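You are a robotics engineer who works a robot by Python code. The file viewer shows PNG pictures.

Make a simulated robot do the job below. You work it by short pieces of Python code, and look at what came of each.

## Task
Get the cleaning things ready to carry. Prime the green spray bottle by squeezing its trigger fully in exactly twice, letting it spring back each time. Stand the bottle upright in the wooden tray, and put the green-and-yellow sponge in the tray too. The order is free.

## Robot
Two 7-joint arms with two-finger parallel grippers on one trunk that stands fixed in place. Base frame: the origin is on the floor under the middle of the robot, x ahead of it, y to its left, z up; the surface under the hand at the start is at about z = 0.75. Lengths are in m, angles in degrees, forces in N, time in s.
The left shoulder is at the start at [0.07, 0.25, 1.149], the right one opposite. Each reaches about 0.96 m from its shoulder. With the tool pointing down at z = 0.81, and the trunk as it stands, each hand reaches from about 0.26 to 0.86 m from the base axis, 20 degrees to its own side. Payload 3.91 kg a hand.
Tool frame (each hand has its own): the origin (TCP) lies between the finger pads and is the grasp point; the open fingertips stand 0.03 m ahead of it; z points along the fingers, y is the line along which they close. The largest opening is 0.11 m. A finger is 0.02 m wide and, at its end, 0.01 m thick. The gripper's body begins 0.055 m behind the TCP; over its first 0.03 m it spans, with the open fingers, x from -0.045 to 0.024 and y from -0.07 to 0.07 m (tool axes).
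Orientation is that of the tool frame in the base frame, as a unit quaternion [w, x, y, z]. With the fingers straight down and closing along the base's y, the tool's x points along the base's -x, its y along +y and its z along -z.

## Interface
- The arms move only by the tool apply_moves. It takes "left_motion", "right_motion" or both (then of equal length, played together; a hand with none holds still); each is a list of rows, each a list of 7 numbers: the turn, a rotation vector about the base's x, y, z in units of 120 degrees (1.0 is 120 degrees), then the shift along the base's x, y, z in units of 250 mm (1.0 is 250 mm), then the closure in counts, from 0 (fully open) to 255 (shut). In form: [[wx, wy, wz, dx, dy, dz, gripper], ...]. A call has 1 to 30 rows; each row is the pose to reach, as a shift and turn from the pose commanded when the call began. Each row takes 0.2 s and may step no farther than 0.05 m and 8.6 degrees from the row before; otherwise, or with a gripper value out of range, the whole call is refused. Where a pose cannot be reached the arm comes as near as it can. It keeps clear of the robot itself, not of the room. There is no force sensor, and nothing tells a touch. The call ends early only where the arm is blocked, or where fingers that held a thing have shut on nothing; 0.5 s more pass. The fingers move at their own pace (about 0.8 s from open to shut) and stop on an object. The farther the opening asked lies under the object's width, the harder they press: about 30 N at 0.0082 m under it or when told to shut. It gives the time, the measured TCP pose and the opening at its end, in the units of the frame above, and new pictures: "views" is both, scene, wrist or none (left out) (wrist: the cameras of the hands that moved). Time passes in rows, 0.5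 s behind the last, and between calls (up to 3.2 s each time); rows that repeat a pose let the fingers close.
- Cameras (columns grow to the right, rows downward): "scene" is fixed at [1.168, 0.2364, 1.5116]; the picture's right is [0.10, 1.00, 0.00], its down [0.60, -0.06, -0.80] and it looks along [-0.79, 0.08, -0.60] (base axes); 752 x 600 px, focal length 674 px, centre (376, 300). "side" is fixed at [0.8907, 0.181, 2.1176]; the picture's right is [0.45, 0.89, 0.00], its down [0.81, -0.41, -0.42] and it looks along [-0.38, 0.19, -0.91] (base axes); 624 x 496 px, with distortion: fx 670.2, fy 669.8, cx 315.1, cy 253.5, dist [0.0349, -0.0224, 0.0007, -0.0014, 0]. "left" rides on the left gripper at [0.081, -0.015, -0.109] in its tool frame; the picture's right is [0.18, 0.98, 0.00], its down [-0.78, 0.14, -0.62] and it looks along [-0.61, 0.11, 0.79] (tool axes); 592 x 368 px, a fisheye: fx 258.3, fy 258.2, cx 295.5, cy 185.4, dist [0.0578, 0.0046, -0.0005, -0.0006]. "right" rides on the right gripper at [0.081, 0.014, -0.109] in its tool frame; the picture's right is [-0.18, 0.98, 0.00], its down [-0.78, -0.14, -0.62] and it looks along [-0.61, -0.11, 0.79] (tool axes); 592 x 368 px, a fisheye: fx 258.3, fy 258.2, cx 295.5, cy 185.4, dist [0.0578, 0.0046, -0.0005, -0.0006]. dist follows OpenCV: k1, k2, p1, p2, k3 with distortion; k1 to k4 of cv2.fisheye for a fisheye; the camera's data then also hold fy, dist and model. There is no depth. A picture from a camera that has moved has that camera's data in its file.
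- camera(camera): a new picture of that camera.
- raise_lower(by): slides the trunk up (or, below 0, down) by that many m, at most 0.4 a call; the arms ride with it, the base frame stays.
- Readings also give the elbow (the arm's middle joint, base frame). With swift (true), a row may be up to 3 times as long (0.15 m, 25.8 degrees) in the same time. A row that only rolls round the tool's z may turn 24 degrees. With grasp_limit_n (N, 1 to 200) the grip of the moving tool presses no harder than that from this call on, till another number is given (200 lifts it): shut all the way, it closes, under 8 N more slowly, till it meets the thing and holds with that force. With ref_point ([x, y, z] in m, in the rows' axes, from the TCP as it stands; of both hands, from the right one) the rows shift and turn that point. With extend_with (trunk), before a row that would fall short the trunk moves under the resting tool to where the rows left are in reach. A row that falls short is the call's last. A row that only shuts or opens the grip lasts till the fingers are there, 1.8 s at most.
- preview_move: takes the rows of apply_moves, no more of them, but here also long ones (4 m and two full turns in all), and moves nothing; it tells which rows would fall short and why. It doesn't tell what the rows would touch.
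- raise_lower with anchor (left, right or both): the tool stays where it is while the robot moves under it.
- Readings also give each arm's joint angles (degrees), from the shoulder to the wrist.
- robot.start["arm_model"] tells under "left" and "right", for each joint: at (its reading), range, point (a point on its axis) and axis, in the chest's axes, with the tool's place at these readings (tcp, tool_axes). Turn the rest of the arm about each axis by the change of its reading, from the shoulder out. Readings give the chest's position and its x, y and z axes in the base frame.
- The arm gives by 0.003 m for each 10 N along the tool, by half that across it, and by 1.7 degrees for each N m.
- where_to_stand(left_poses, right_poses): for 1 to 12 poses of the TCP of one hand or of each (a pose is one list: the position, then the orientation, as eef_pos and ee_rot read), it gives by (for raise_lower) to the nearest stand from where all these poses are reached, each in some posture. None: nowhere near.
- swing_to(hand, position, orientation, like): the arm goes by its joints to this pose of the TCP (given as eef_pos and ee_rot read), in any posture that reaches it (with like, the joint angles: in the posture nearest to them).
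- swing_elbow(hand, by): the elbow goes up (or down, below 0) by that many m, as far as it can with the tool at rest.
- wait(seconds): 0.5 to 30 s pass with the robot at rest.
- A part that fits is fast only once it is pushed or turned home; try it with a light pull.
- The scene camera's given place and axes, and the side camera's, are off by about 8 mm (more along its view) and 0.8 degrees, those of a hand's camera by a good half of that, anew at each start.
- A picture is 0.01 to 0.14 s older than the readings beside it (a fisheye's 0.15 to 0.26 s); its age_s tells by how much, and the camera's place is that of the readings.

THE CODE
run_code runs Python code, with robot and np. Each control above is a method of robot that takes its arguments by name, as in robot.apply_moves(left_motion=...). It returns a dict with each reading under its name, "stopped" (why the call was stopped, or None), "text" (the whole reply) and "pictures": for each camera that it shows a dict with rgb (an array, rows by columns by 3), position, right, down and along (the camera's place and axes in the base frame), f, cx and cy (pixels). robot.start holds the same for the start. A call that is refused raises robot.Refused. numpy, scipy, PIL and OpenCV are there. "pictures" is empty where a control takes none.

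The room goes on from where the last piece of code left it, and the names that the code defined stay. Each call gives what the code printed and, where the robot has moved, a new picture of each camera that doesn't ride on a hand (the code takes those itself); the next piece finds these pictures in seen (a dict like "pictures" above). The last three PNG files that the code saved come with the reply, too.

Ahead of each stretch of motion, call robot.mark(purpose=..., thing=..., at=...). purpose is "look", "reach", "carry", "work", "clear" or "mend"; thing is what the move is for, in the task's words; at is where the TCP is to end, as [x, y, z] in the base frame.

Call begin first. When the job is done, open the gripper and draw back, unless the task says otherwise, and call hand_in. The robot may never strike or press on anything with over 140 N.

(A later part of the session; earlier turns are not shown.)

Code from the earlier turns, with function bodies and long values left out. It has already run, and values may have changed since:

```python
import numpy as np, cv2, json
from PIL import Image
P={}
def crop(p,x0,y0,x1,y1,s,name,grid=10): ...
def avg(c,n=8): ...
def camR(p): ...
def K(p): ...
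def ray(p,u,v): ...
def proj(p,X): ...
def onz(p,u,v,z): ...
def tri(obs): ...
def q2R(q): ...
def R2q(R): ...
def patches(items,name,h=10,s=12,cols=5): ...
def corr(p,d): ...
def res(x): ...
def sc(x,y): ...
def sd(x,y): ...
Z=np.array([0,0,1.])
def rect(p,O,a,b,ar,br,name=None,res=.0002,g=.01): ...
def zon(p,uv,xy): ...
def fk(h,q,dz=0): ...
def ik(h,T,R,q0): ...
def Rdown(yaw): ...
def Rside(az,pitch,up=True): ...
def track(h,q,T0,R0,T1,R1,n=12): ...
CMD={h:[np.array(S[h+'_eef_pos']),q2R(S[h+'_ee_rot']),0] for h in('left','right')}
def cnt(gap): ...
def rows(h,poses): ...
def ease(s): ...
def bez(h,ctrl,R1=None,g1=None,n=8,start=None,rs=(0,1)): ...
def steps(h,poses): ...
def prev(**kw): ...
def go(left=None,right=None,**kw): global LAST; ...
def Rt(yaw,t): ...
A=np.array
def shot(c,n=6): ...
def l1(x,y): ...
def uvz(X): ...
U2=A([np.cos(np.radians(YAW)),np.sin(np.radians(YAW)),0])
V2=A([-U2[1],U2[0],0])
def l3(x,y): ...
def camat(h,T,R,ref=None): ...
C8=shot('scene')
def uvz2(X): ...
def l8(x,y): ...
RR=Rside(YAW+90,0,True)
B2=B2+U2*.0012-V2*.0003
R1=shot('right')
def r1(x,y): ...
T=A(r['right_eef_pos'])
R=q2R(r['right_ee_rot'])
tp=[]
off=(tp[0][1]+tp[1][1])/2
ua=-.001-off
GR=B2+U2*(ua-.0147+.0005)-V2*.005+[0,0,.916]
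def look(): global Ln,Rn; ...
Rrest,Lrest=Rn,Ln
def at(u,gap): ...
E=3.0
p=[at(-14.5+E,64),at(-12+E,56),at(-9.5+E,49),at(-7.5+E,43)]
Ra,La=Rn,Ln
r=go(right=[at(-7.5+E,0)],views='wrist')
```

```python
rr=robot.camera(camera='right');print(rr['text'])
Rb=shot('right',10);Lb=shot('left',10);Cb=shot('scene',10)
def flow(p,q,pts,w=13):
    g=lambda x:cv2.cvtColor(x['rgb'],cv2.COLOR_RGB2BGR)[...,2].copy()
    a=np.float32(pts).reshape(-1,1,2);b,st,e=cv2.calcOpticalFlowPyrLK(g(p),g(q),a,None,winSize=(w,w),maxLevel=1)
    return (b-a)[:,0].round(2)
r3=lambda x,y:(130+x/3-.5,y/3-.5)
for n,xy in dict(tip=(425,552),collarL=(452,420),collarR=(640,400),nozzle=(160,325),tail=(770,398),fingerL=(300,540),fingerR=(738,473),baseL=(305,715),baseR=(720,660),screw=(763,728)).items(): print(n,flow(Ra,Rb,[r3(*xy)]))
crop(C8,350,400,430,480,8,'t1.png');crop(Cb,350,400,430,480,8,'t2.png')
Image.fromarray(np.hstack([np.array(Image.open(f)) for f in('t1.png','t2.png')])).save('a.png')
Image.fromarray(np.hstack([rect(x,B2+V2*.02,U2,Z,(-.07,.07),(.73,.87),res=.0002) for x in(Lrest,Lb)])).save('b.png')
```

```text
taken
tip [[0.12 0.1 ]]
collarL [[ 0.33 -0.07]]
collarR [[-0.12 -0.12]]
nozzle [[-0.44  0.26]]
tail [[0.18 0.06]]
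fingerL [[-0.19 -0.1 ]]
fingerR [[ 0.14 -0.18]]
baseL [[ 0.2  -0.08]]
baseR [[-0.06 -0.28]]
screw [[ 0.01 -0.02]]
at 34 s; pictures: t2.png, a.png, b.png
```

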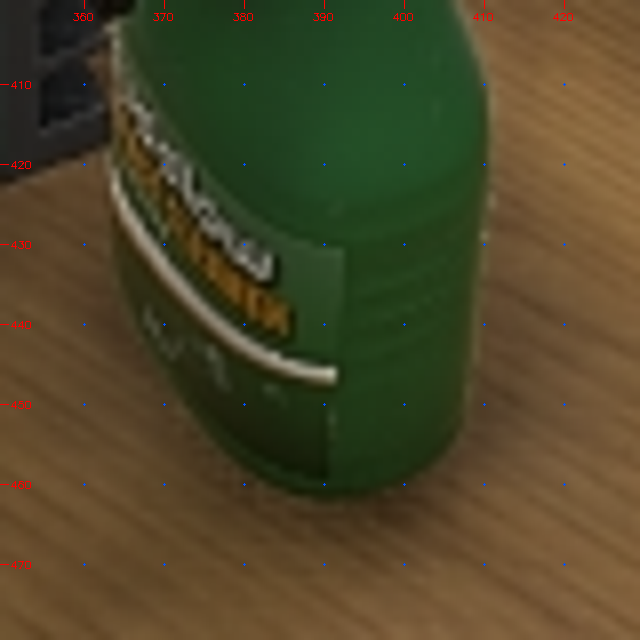

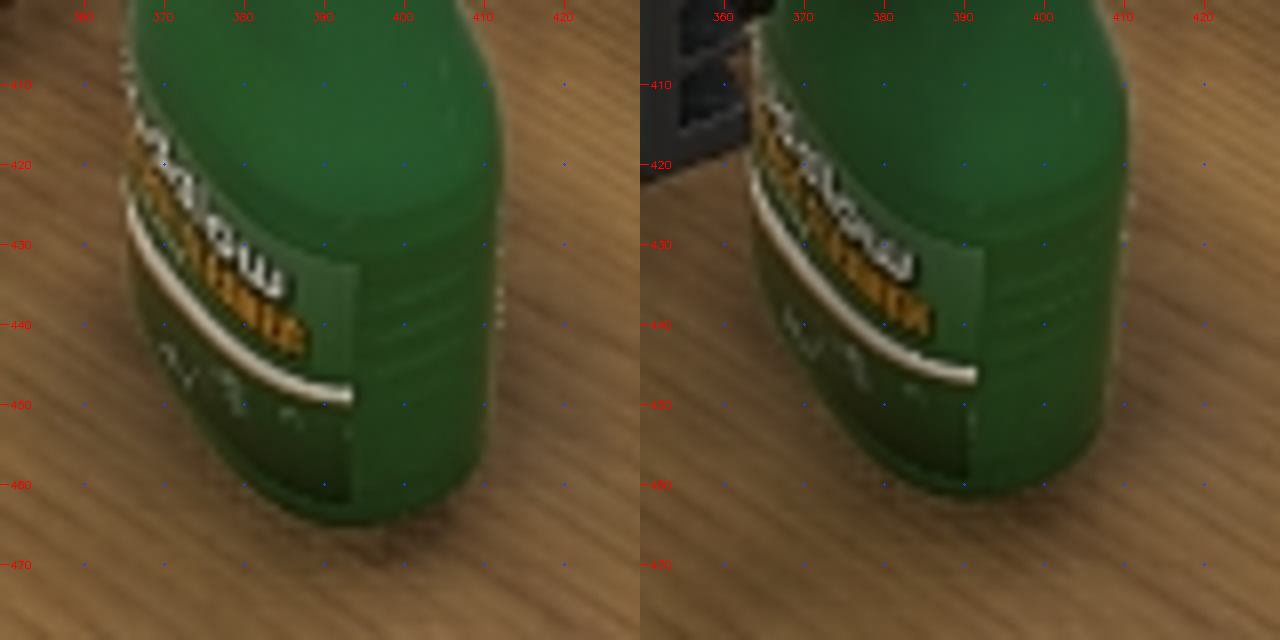

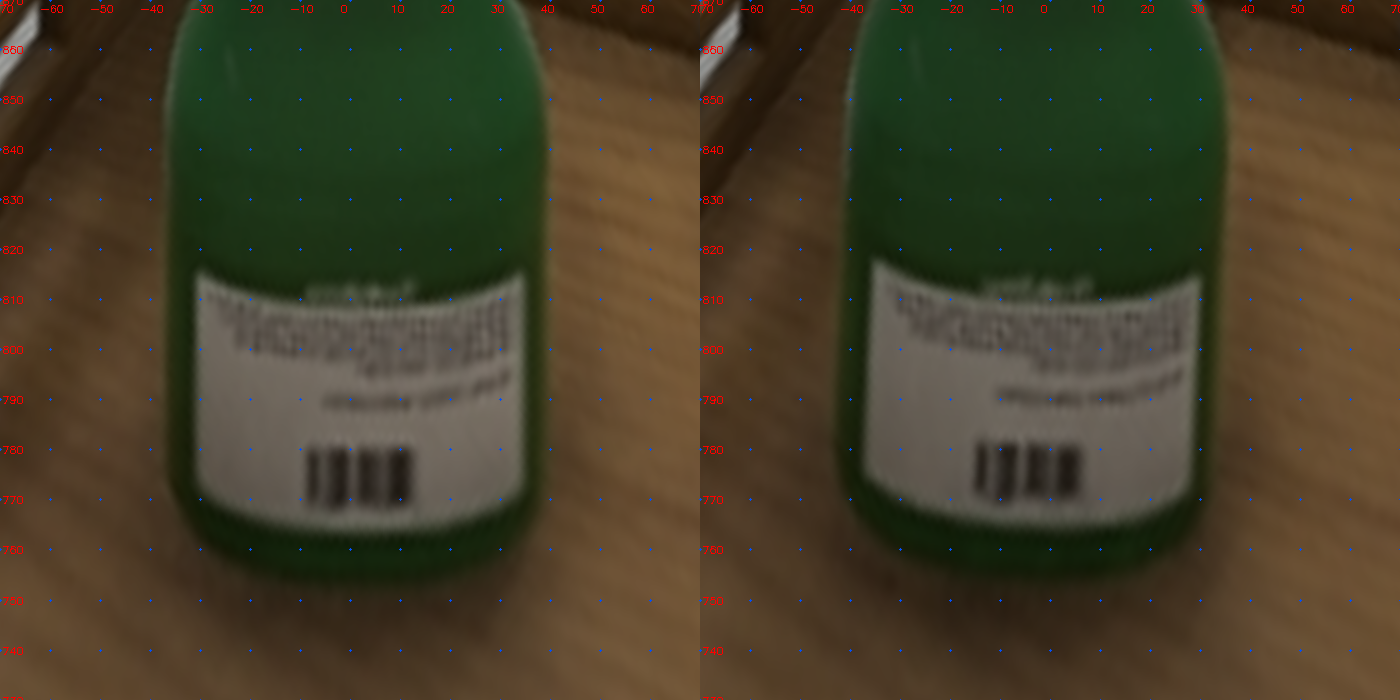

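```python
p=[at(-8.5+E,49),at(-12.5+E,57),at(-15.5+E,66),at(-17+E,75)]
robot.mark(purpose='work',thing='trigger of the green spray bottle (let it spring back)',at=p[-1][0].tolist())
r=go(right=p,views='wrist')
look()
```

```text
time: 34.8
left_eef_pos: [0.4994, 0.539, 0.9607]
left_ee_rot: [0.001, 0.156, 0.988, 0.0]
left_finger_gap: 0.0882
left_joint angles: [-24.5, 125.8, -3.1, 102.5, 120.5, -55.8, -7.9]
left_elbow: [0.1833, 0.5716, 1.3526]
right_eef_pos: [0.5116, 0.3003, 0.9154]
right_ee_rot: [-0.584, 0.396, 0.588, 0.396]
right_finger_gap: 0.0751
right_joint angles: [50.1, -6.1, -64.2, 64.9, -52.6, 52.8, -83.8]
right_elbow: [0.3789, -0.19, 0.9019]
right joints allow a turn about the tool's z of: [310.0, -90.0]
trunk travel left (down, up): [-0.584, 0.356]
chest position: [0.0047, 0.0023, 1.1481]
chest axes: [[1.0, 0.0, -0.0033], [0.0, 1.0, -0.0022], [0.0033, 0.0022, 1.0]]
right err [-0.0021 -0.0003 -0.0006] [-0.1812 -0.2686 -0.0991]
tcp [-16.1  -4.5 915.4]
at 35 s; pictures: scene, side, a.png, b.png
```

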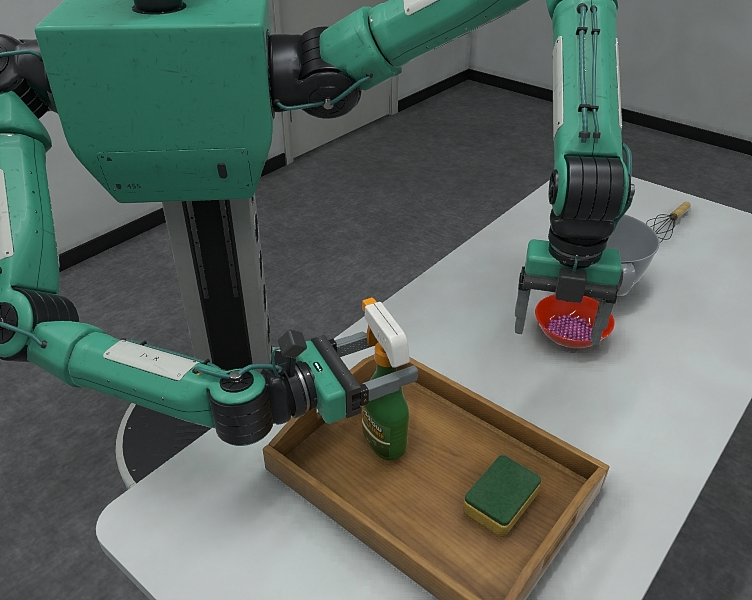

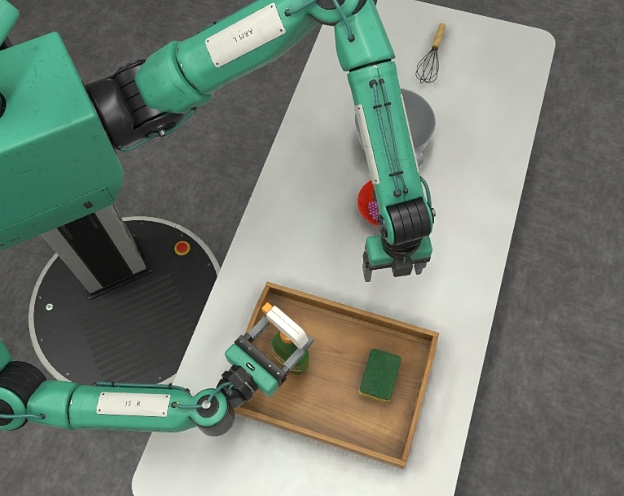

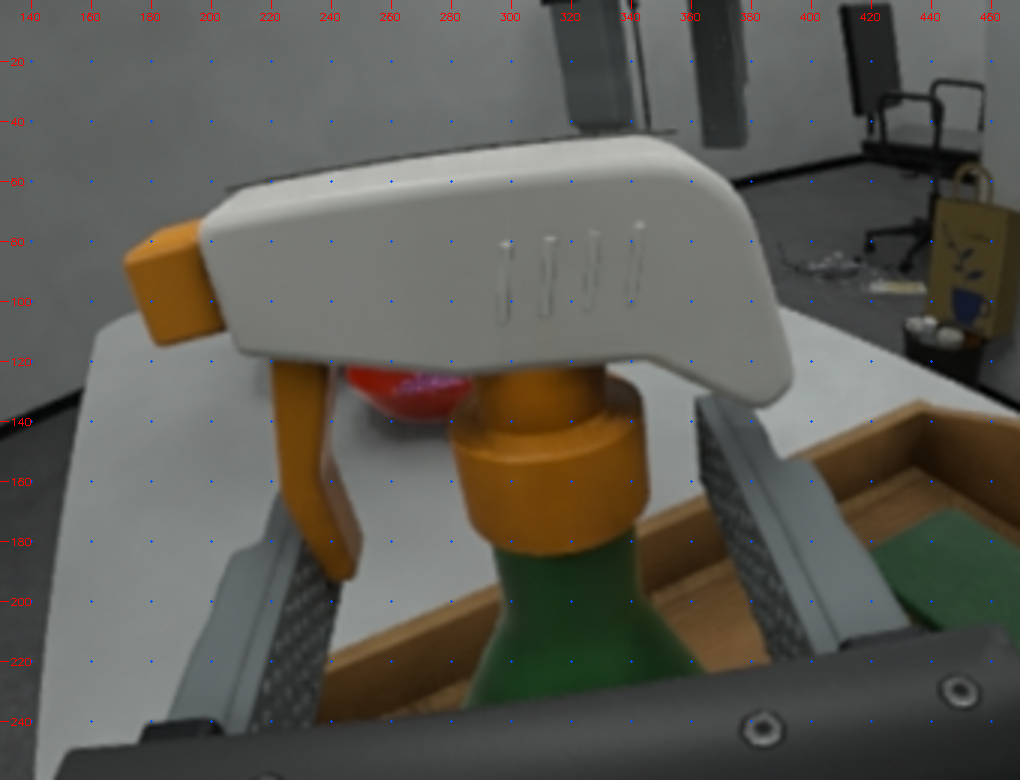

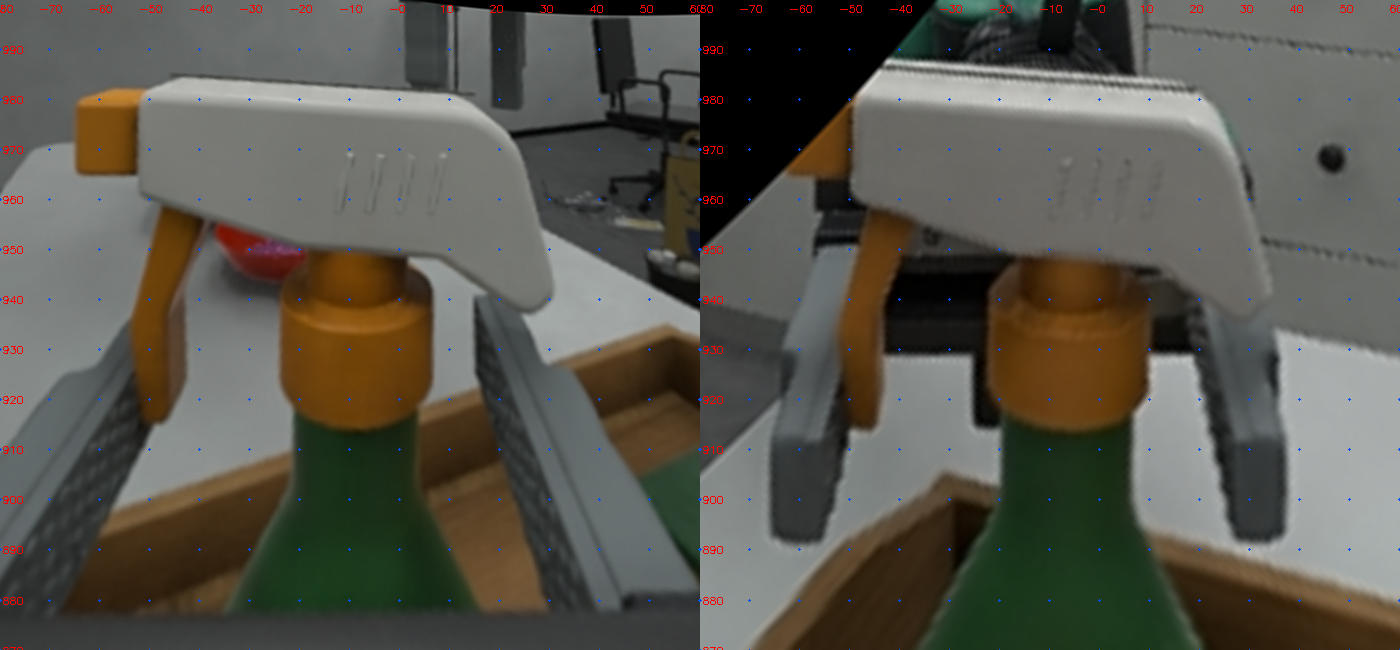

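```python
E=2.5
p=[at(-22.5+E,68),at(-21.5+E,58),at(-18+E,50),at(-16+E,42),at(-16+E,0)]
robot.mark(purpose='work',thing='trigger of the green spray bottle (second squeeze)',at=p[-1][0].tolist())
r=go(right=p,views='wrist')
look()
```

```text
time: 36.9
left_eef_pos: [0.4997, 0.5392, 0.9605]
left_ee_rot: [0.001, 0.156, 0.988, 0.0]
left_finger_gap: 0.0882
left_joint angles: [-24.6, 125.8, -3.1, 102.6, 120.4, -55.6, -7.8]
left_elbow: [0.1839, 0.5733, 1.353]
right_eef_pos: [0.5119, 0.2998, 0.916]
right_ee_rot: [-0.585, 0.396, 0.587, 0.395]
right_finger_gap: 0.0477
right_joint angles: [50.5, -5.8, -65.0, 64.9, -51.4, 52.4, -84.3]
right_elbow: [0.3842, -0.1914, 0.9]
right joints allow a turn about the tool's z of: [310.0, -90.0]
trunk travel left (down, up): [-0.584, 0.356]
chest position: [0.0043, 0.0025, 1.1485]
chest axes: [[1.0, 0.0, -0.0038], [0.0, 1.0, -0.0025], [0.0038, 0.0025, 1.0]]
right err [-0.0023 -0.001   0.    ] [-0.1578 -0.0891 -0.032 ]
tcp [-16.   -5.1 916. ]
at 37 s; pictures: scene, side, a.png, b.png
```

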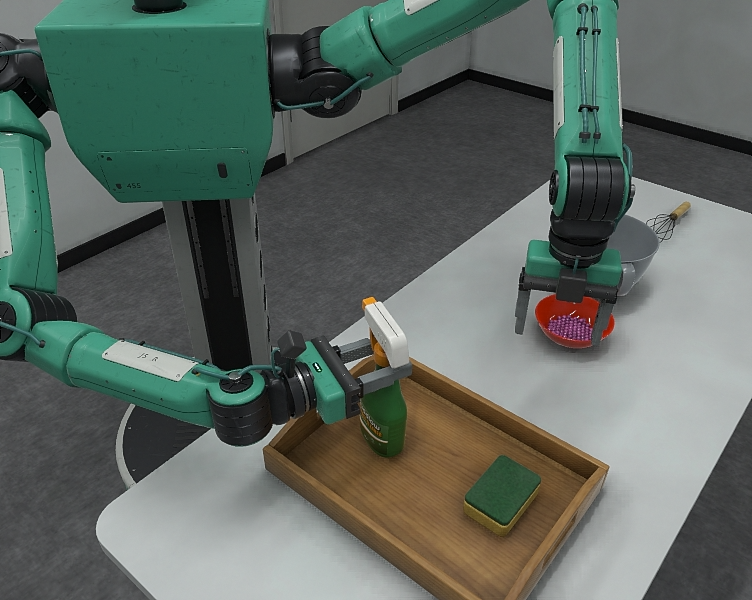

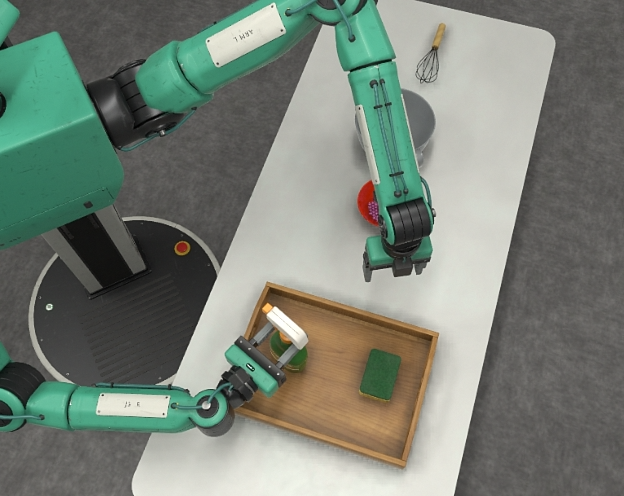

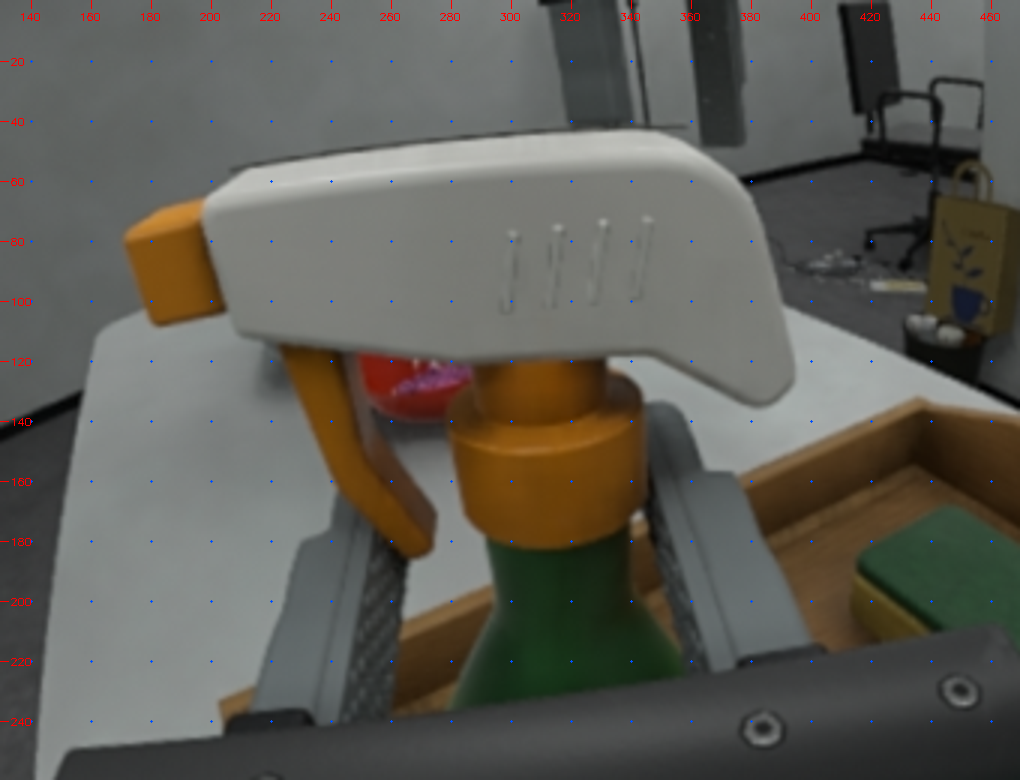

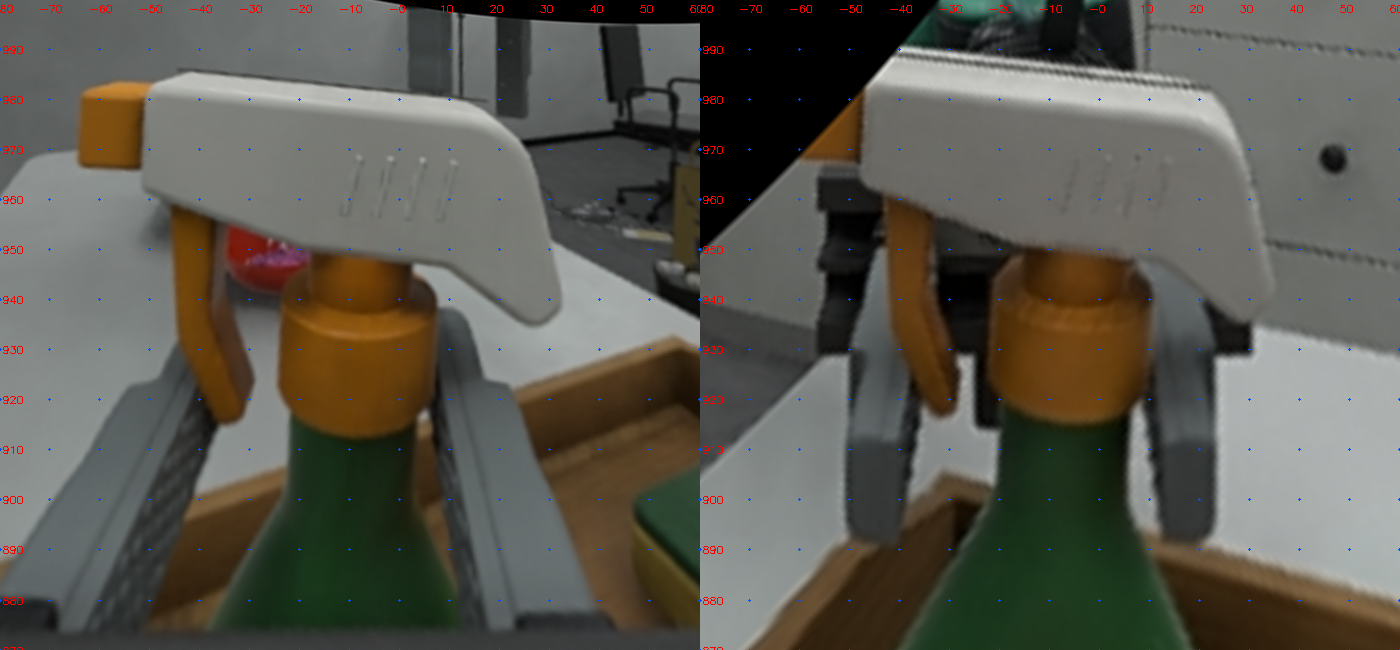

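```python
p=[at(-17+E,49),at(-21+E,57),at(-25+E,66),at(-28.5+E,78),at(-31+E,92)]
robot.mark(purpose='work',thing='trigger of the green spray bottle (let it spring back)',at=p[-1][0].tolist())
r=go(right=p,views='wrist')
look()
```

```text
time: 38.2
left_eef_pos: [0.4995, 0.539, 0.9606]
left_ee_rot: [0.001, 0.156, 0.988, 0.0]
left_finger_gap: 0.0882
left_joint angles: [-24.7, 125.8, -3.0, 102.5, 120.4, -55.6, -7.8]
left_elbow: [0.1839, 0.5733, 1.353]
right_eef_pos: [0.4986, 0.2948, 0.9174]
right_ee_rot: [-0.583, 0.397, 0.588, 0.395]
right_finger_gap: 0.0925
right_joint angles: [49.7, -4.1, -65.9, 69.1, -52.3, 50.4, -82.6]
right_elbow: [0.3798, -0.2039, 0.8998]
right joints allow a turn about the tool's z of: [310.0, -90.0]
trunk travel left (down, up): [-0.584, 0.356]
chest position: [0.0039, 0.0021, 1.1486]
chest axes: [[1.0, 0.0, -0.0035], [0.0, 1.0, -0.0022], [0.0035, 0.0022, 1.0]]
right err [-0.0017 -0.0004  0.0014] [-0.361  -0.2453 -0.1445]
tcp [-30.2  -4.7 917.4]
at 38 s; pictures: scene, side, a.png, b.png
```

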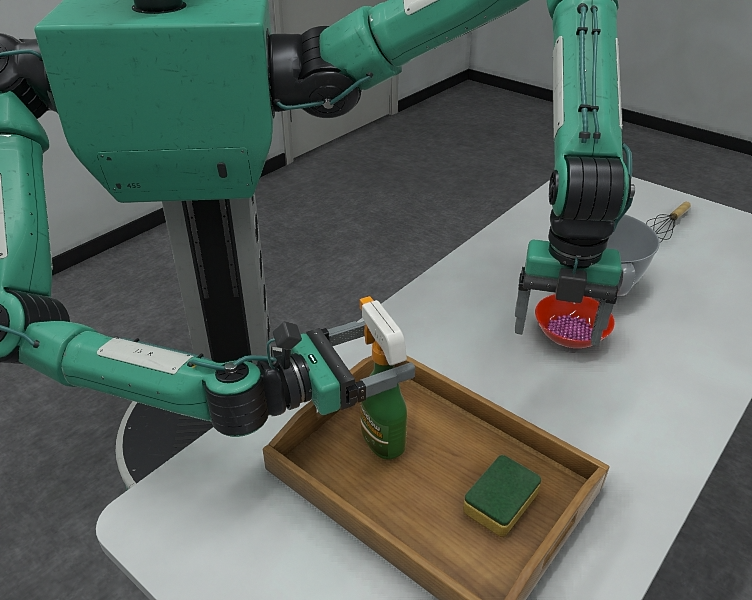

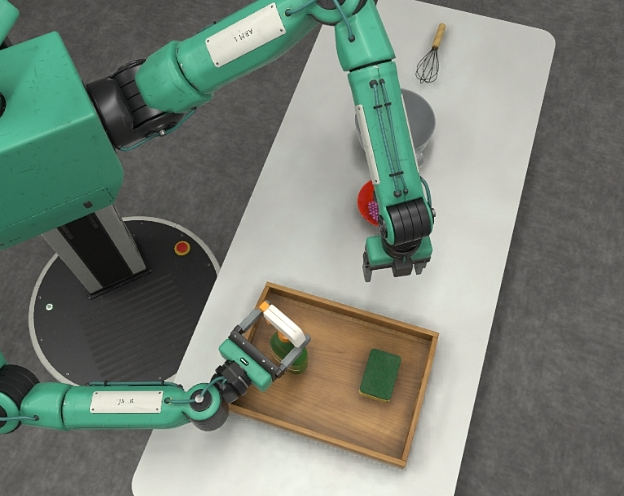

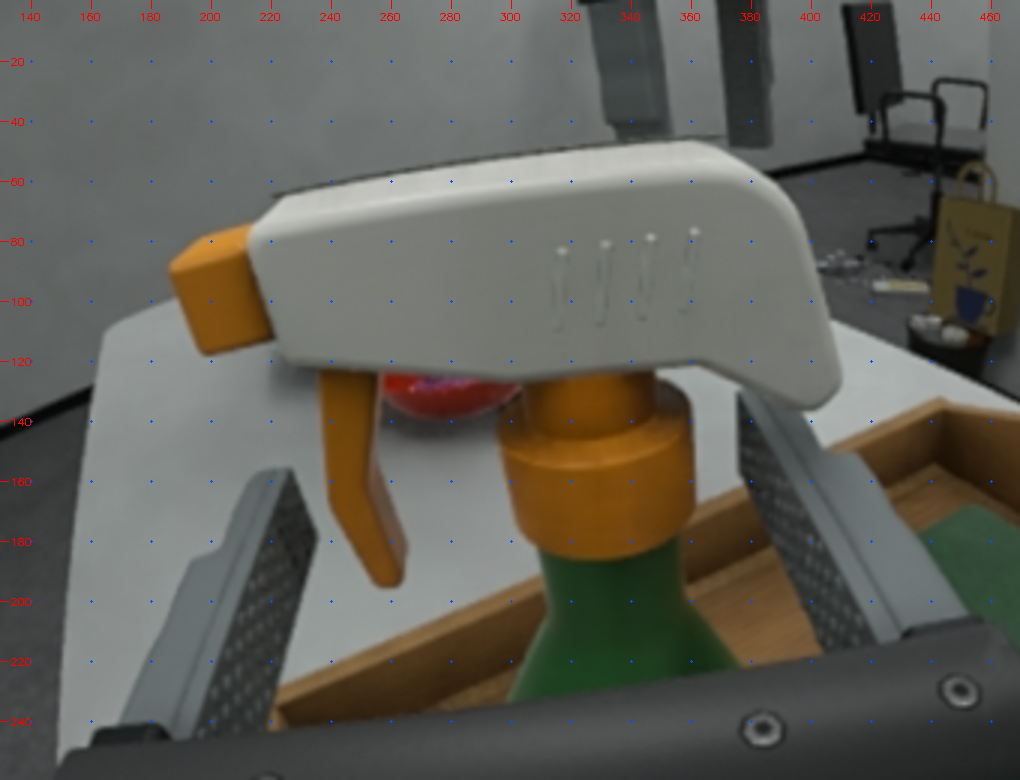

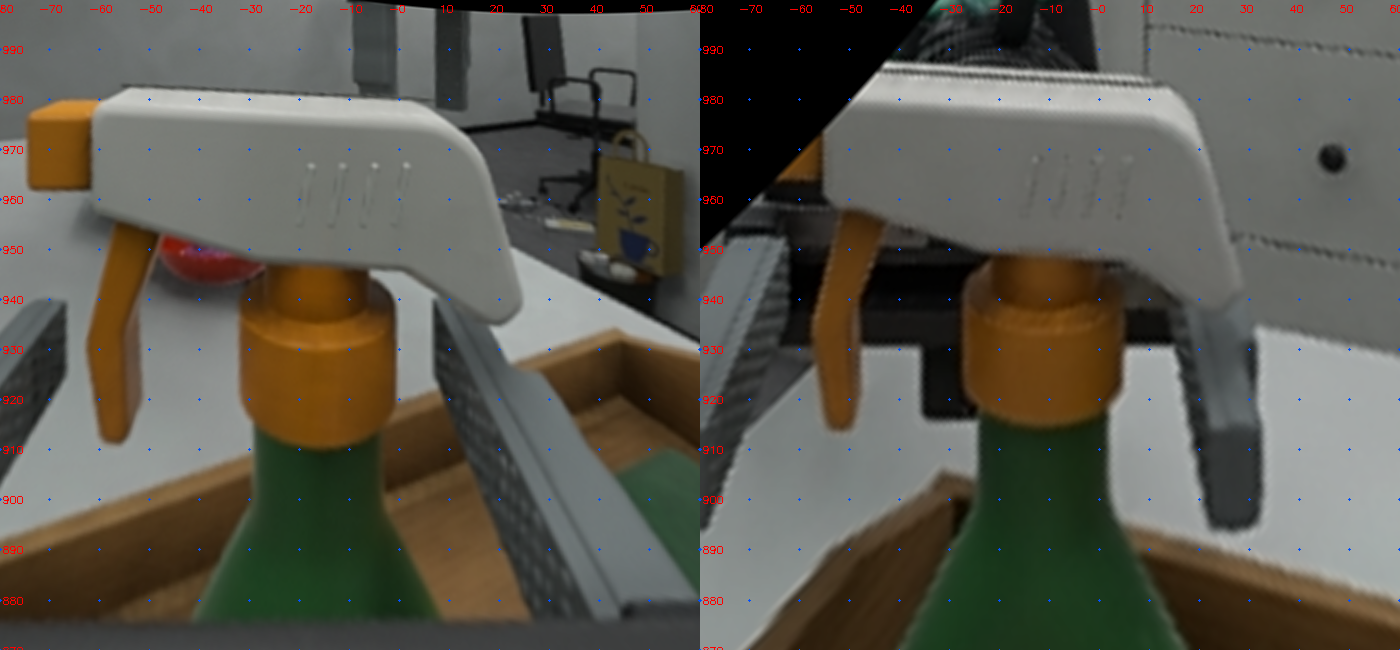

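```python
T0_=CMD['right'][0]
p=[(T0_-V2*d+[0,0,z],RR,g) for d,z,g in[(.015,0,30),(.04,0,15),(.07,.002,0),(.10,.012,0),(.13,.028,0),(.15,.043,0),(.16,.052,0)]]
t=robot.preview_move(right_motion=rows('right',p))['text'];print(t);assert 'every row is in reach' in t
robot.mark(purpose='clear',thing='green spray bottle',at=p[-1][0].tolist())
r=go(right=p,views='wrist')
Rf=shot('right');crop(Rf,0,0,592,368,2,'a.png',0)
Cf=shot('scene');Df=shot('side')
Image.fromarray((Cf['rgb']//2+P['scene']['rgb']//2)).save('b.png')
crop(shot('left'),0,0,592,368,2,'c.png',0)
```

```text
every row is in reach
time: 40.7
left_eef_pos: [0.4996, 0.539, 0.9605]
left_ee_rot: [0.001, 0.156, 0.988, 0.0]
left_finger_gap: 0.0882
left_joint angles: [-24.6, 125.7, -3.1, 102.5, 120.4, -55.7, -7.9]
left_elbow: [0.1858, 0.5758, 1.3498]
right_eef_pos: [0.5583, 0.1454, 0.9671]
right_ee_rot: [-0.586, 0.396, 0.586, 0.396]
right_finger_gap: 0.1098
right_joint angles: [52.6, 11.5, -58.8, 78.2, -47.0, 59.9, -78.4]
right_elbow: [0.3911, -0.3133, 0.9186]
right joints allow a turn about the tool's z of: [310.0, -100.0]
trunk travel left (down, up): [-0.584, 0.356]
chest position: [0.004, 0.0016, 1.1486]
chest axes: [[1.0, 0.0, -0.0037], [0.0, 1.0, -0.0017], [0.0037, 0.0017, 1.0]]
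right err [-0.0019 -0.0014 -0.0009] [ 0.      0.     -0.0991]
at 41 s; pictures: scene, side, a.png, b.png, c.png
```

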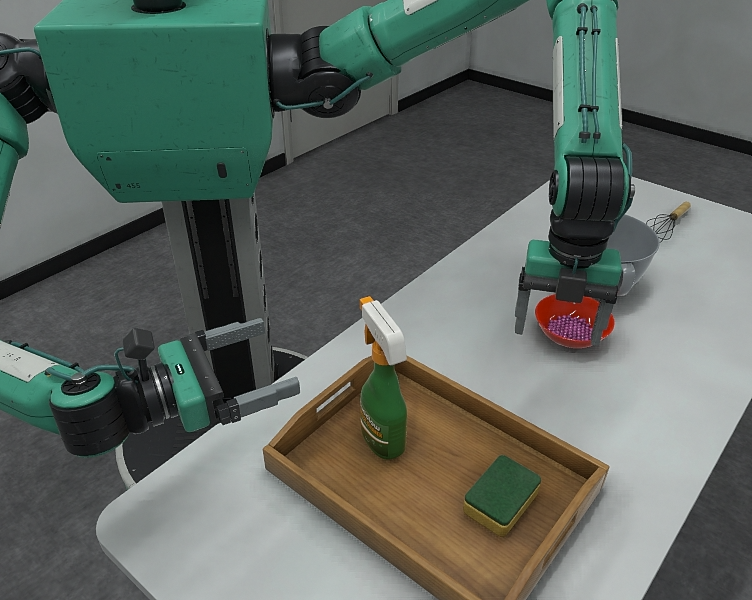

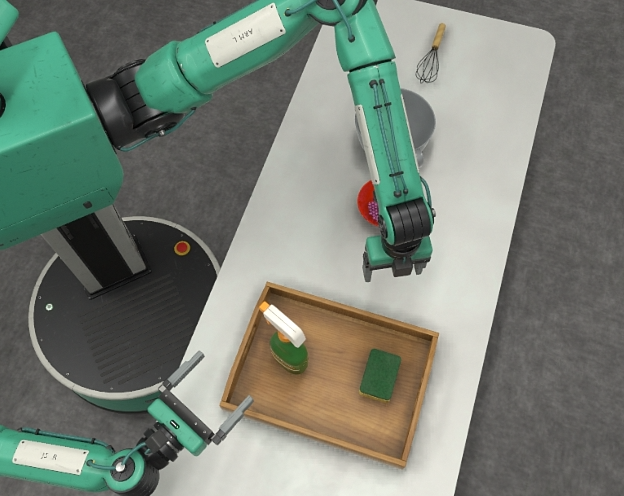

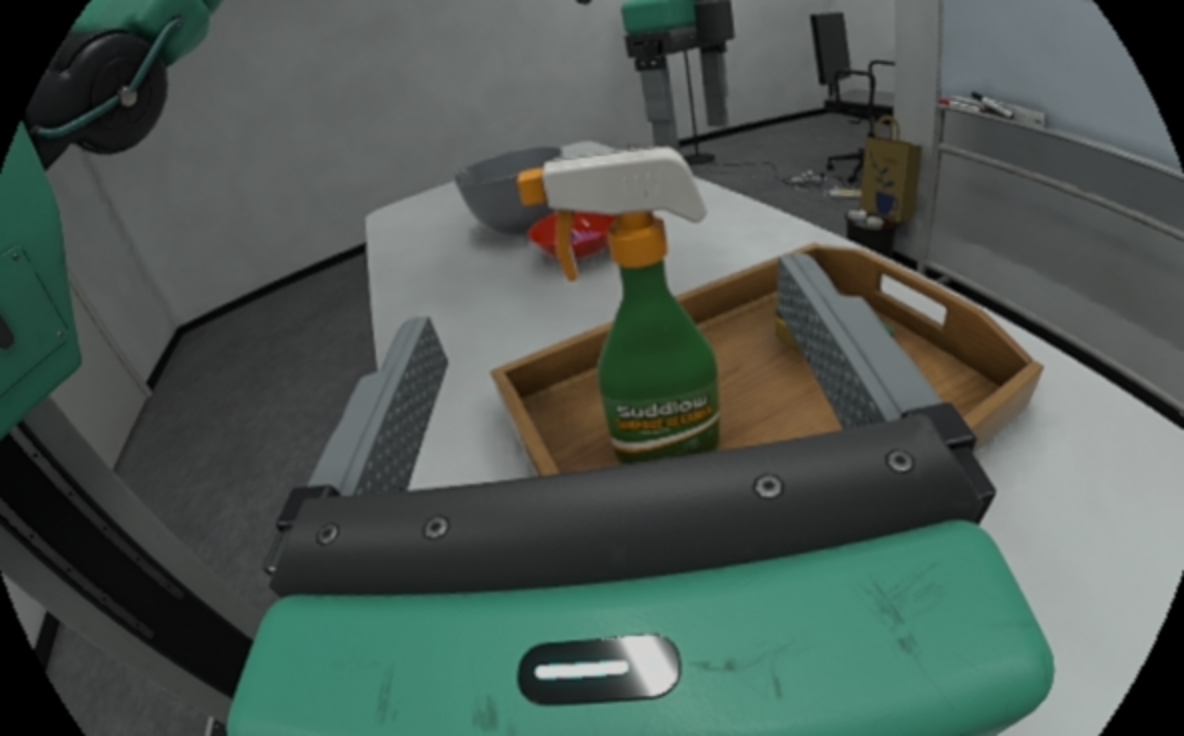

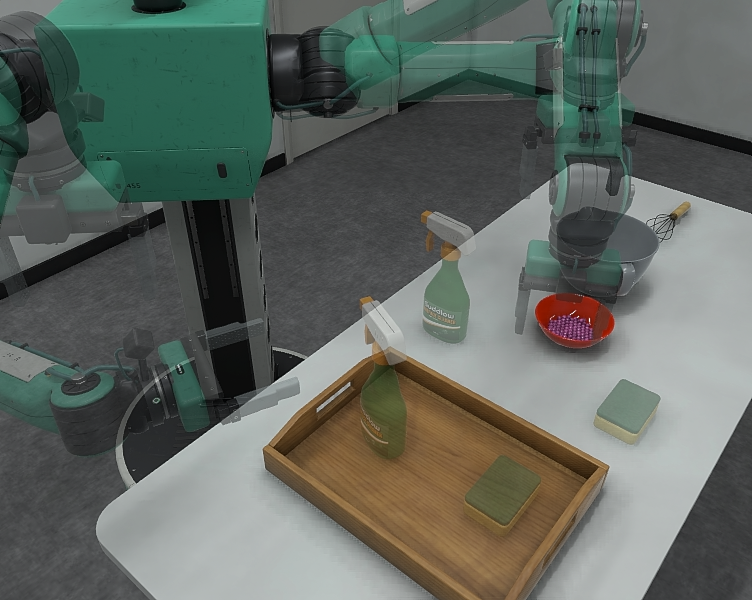

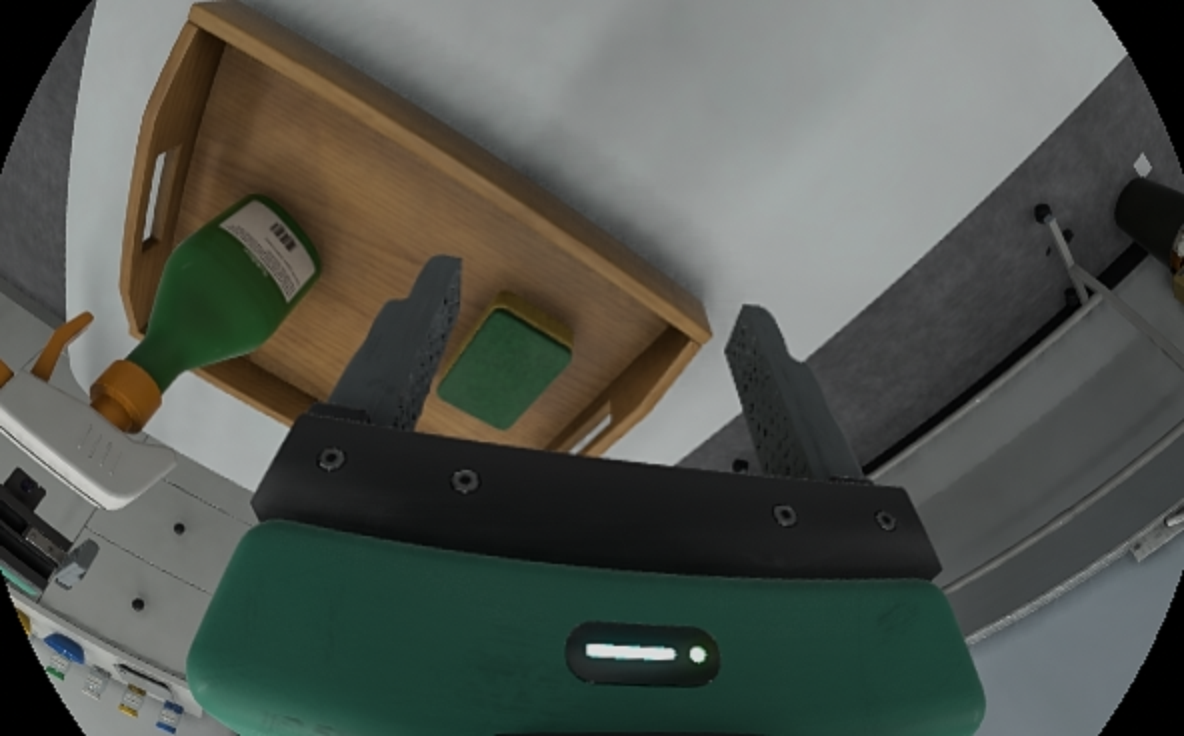

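Request:
hand_in()

```text
Handed in.
```

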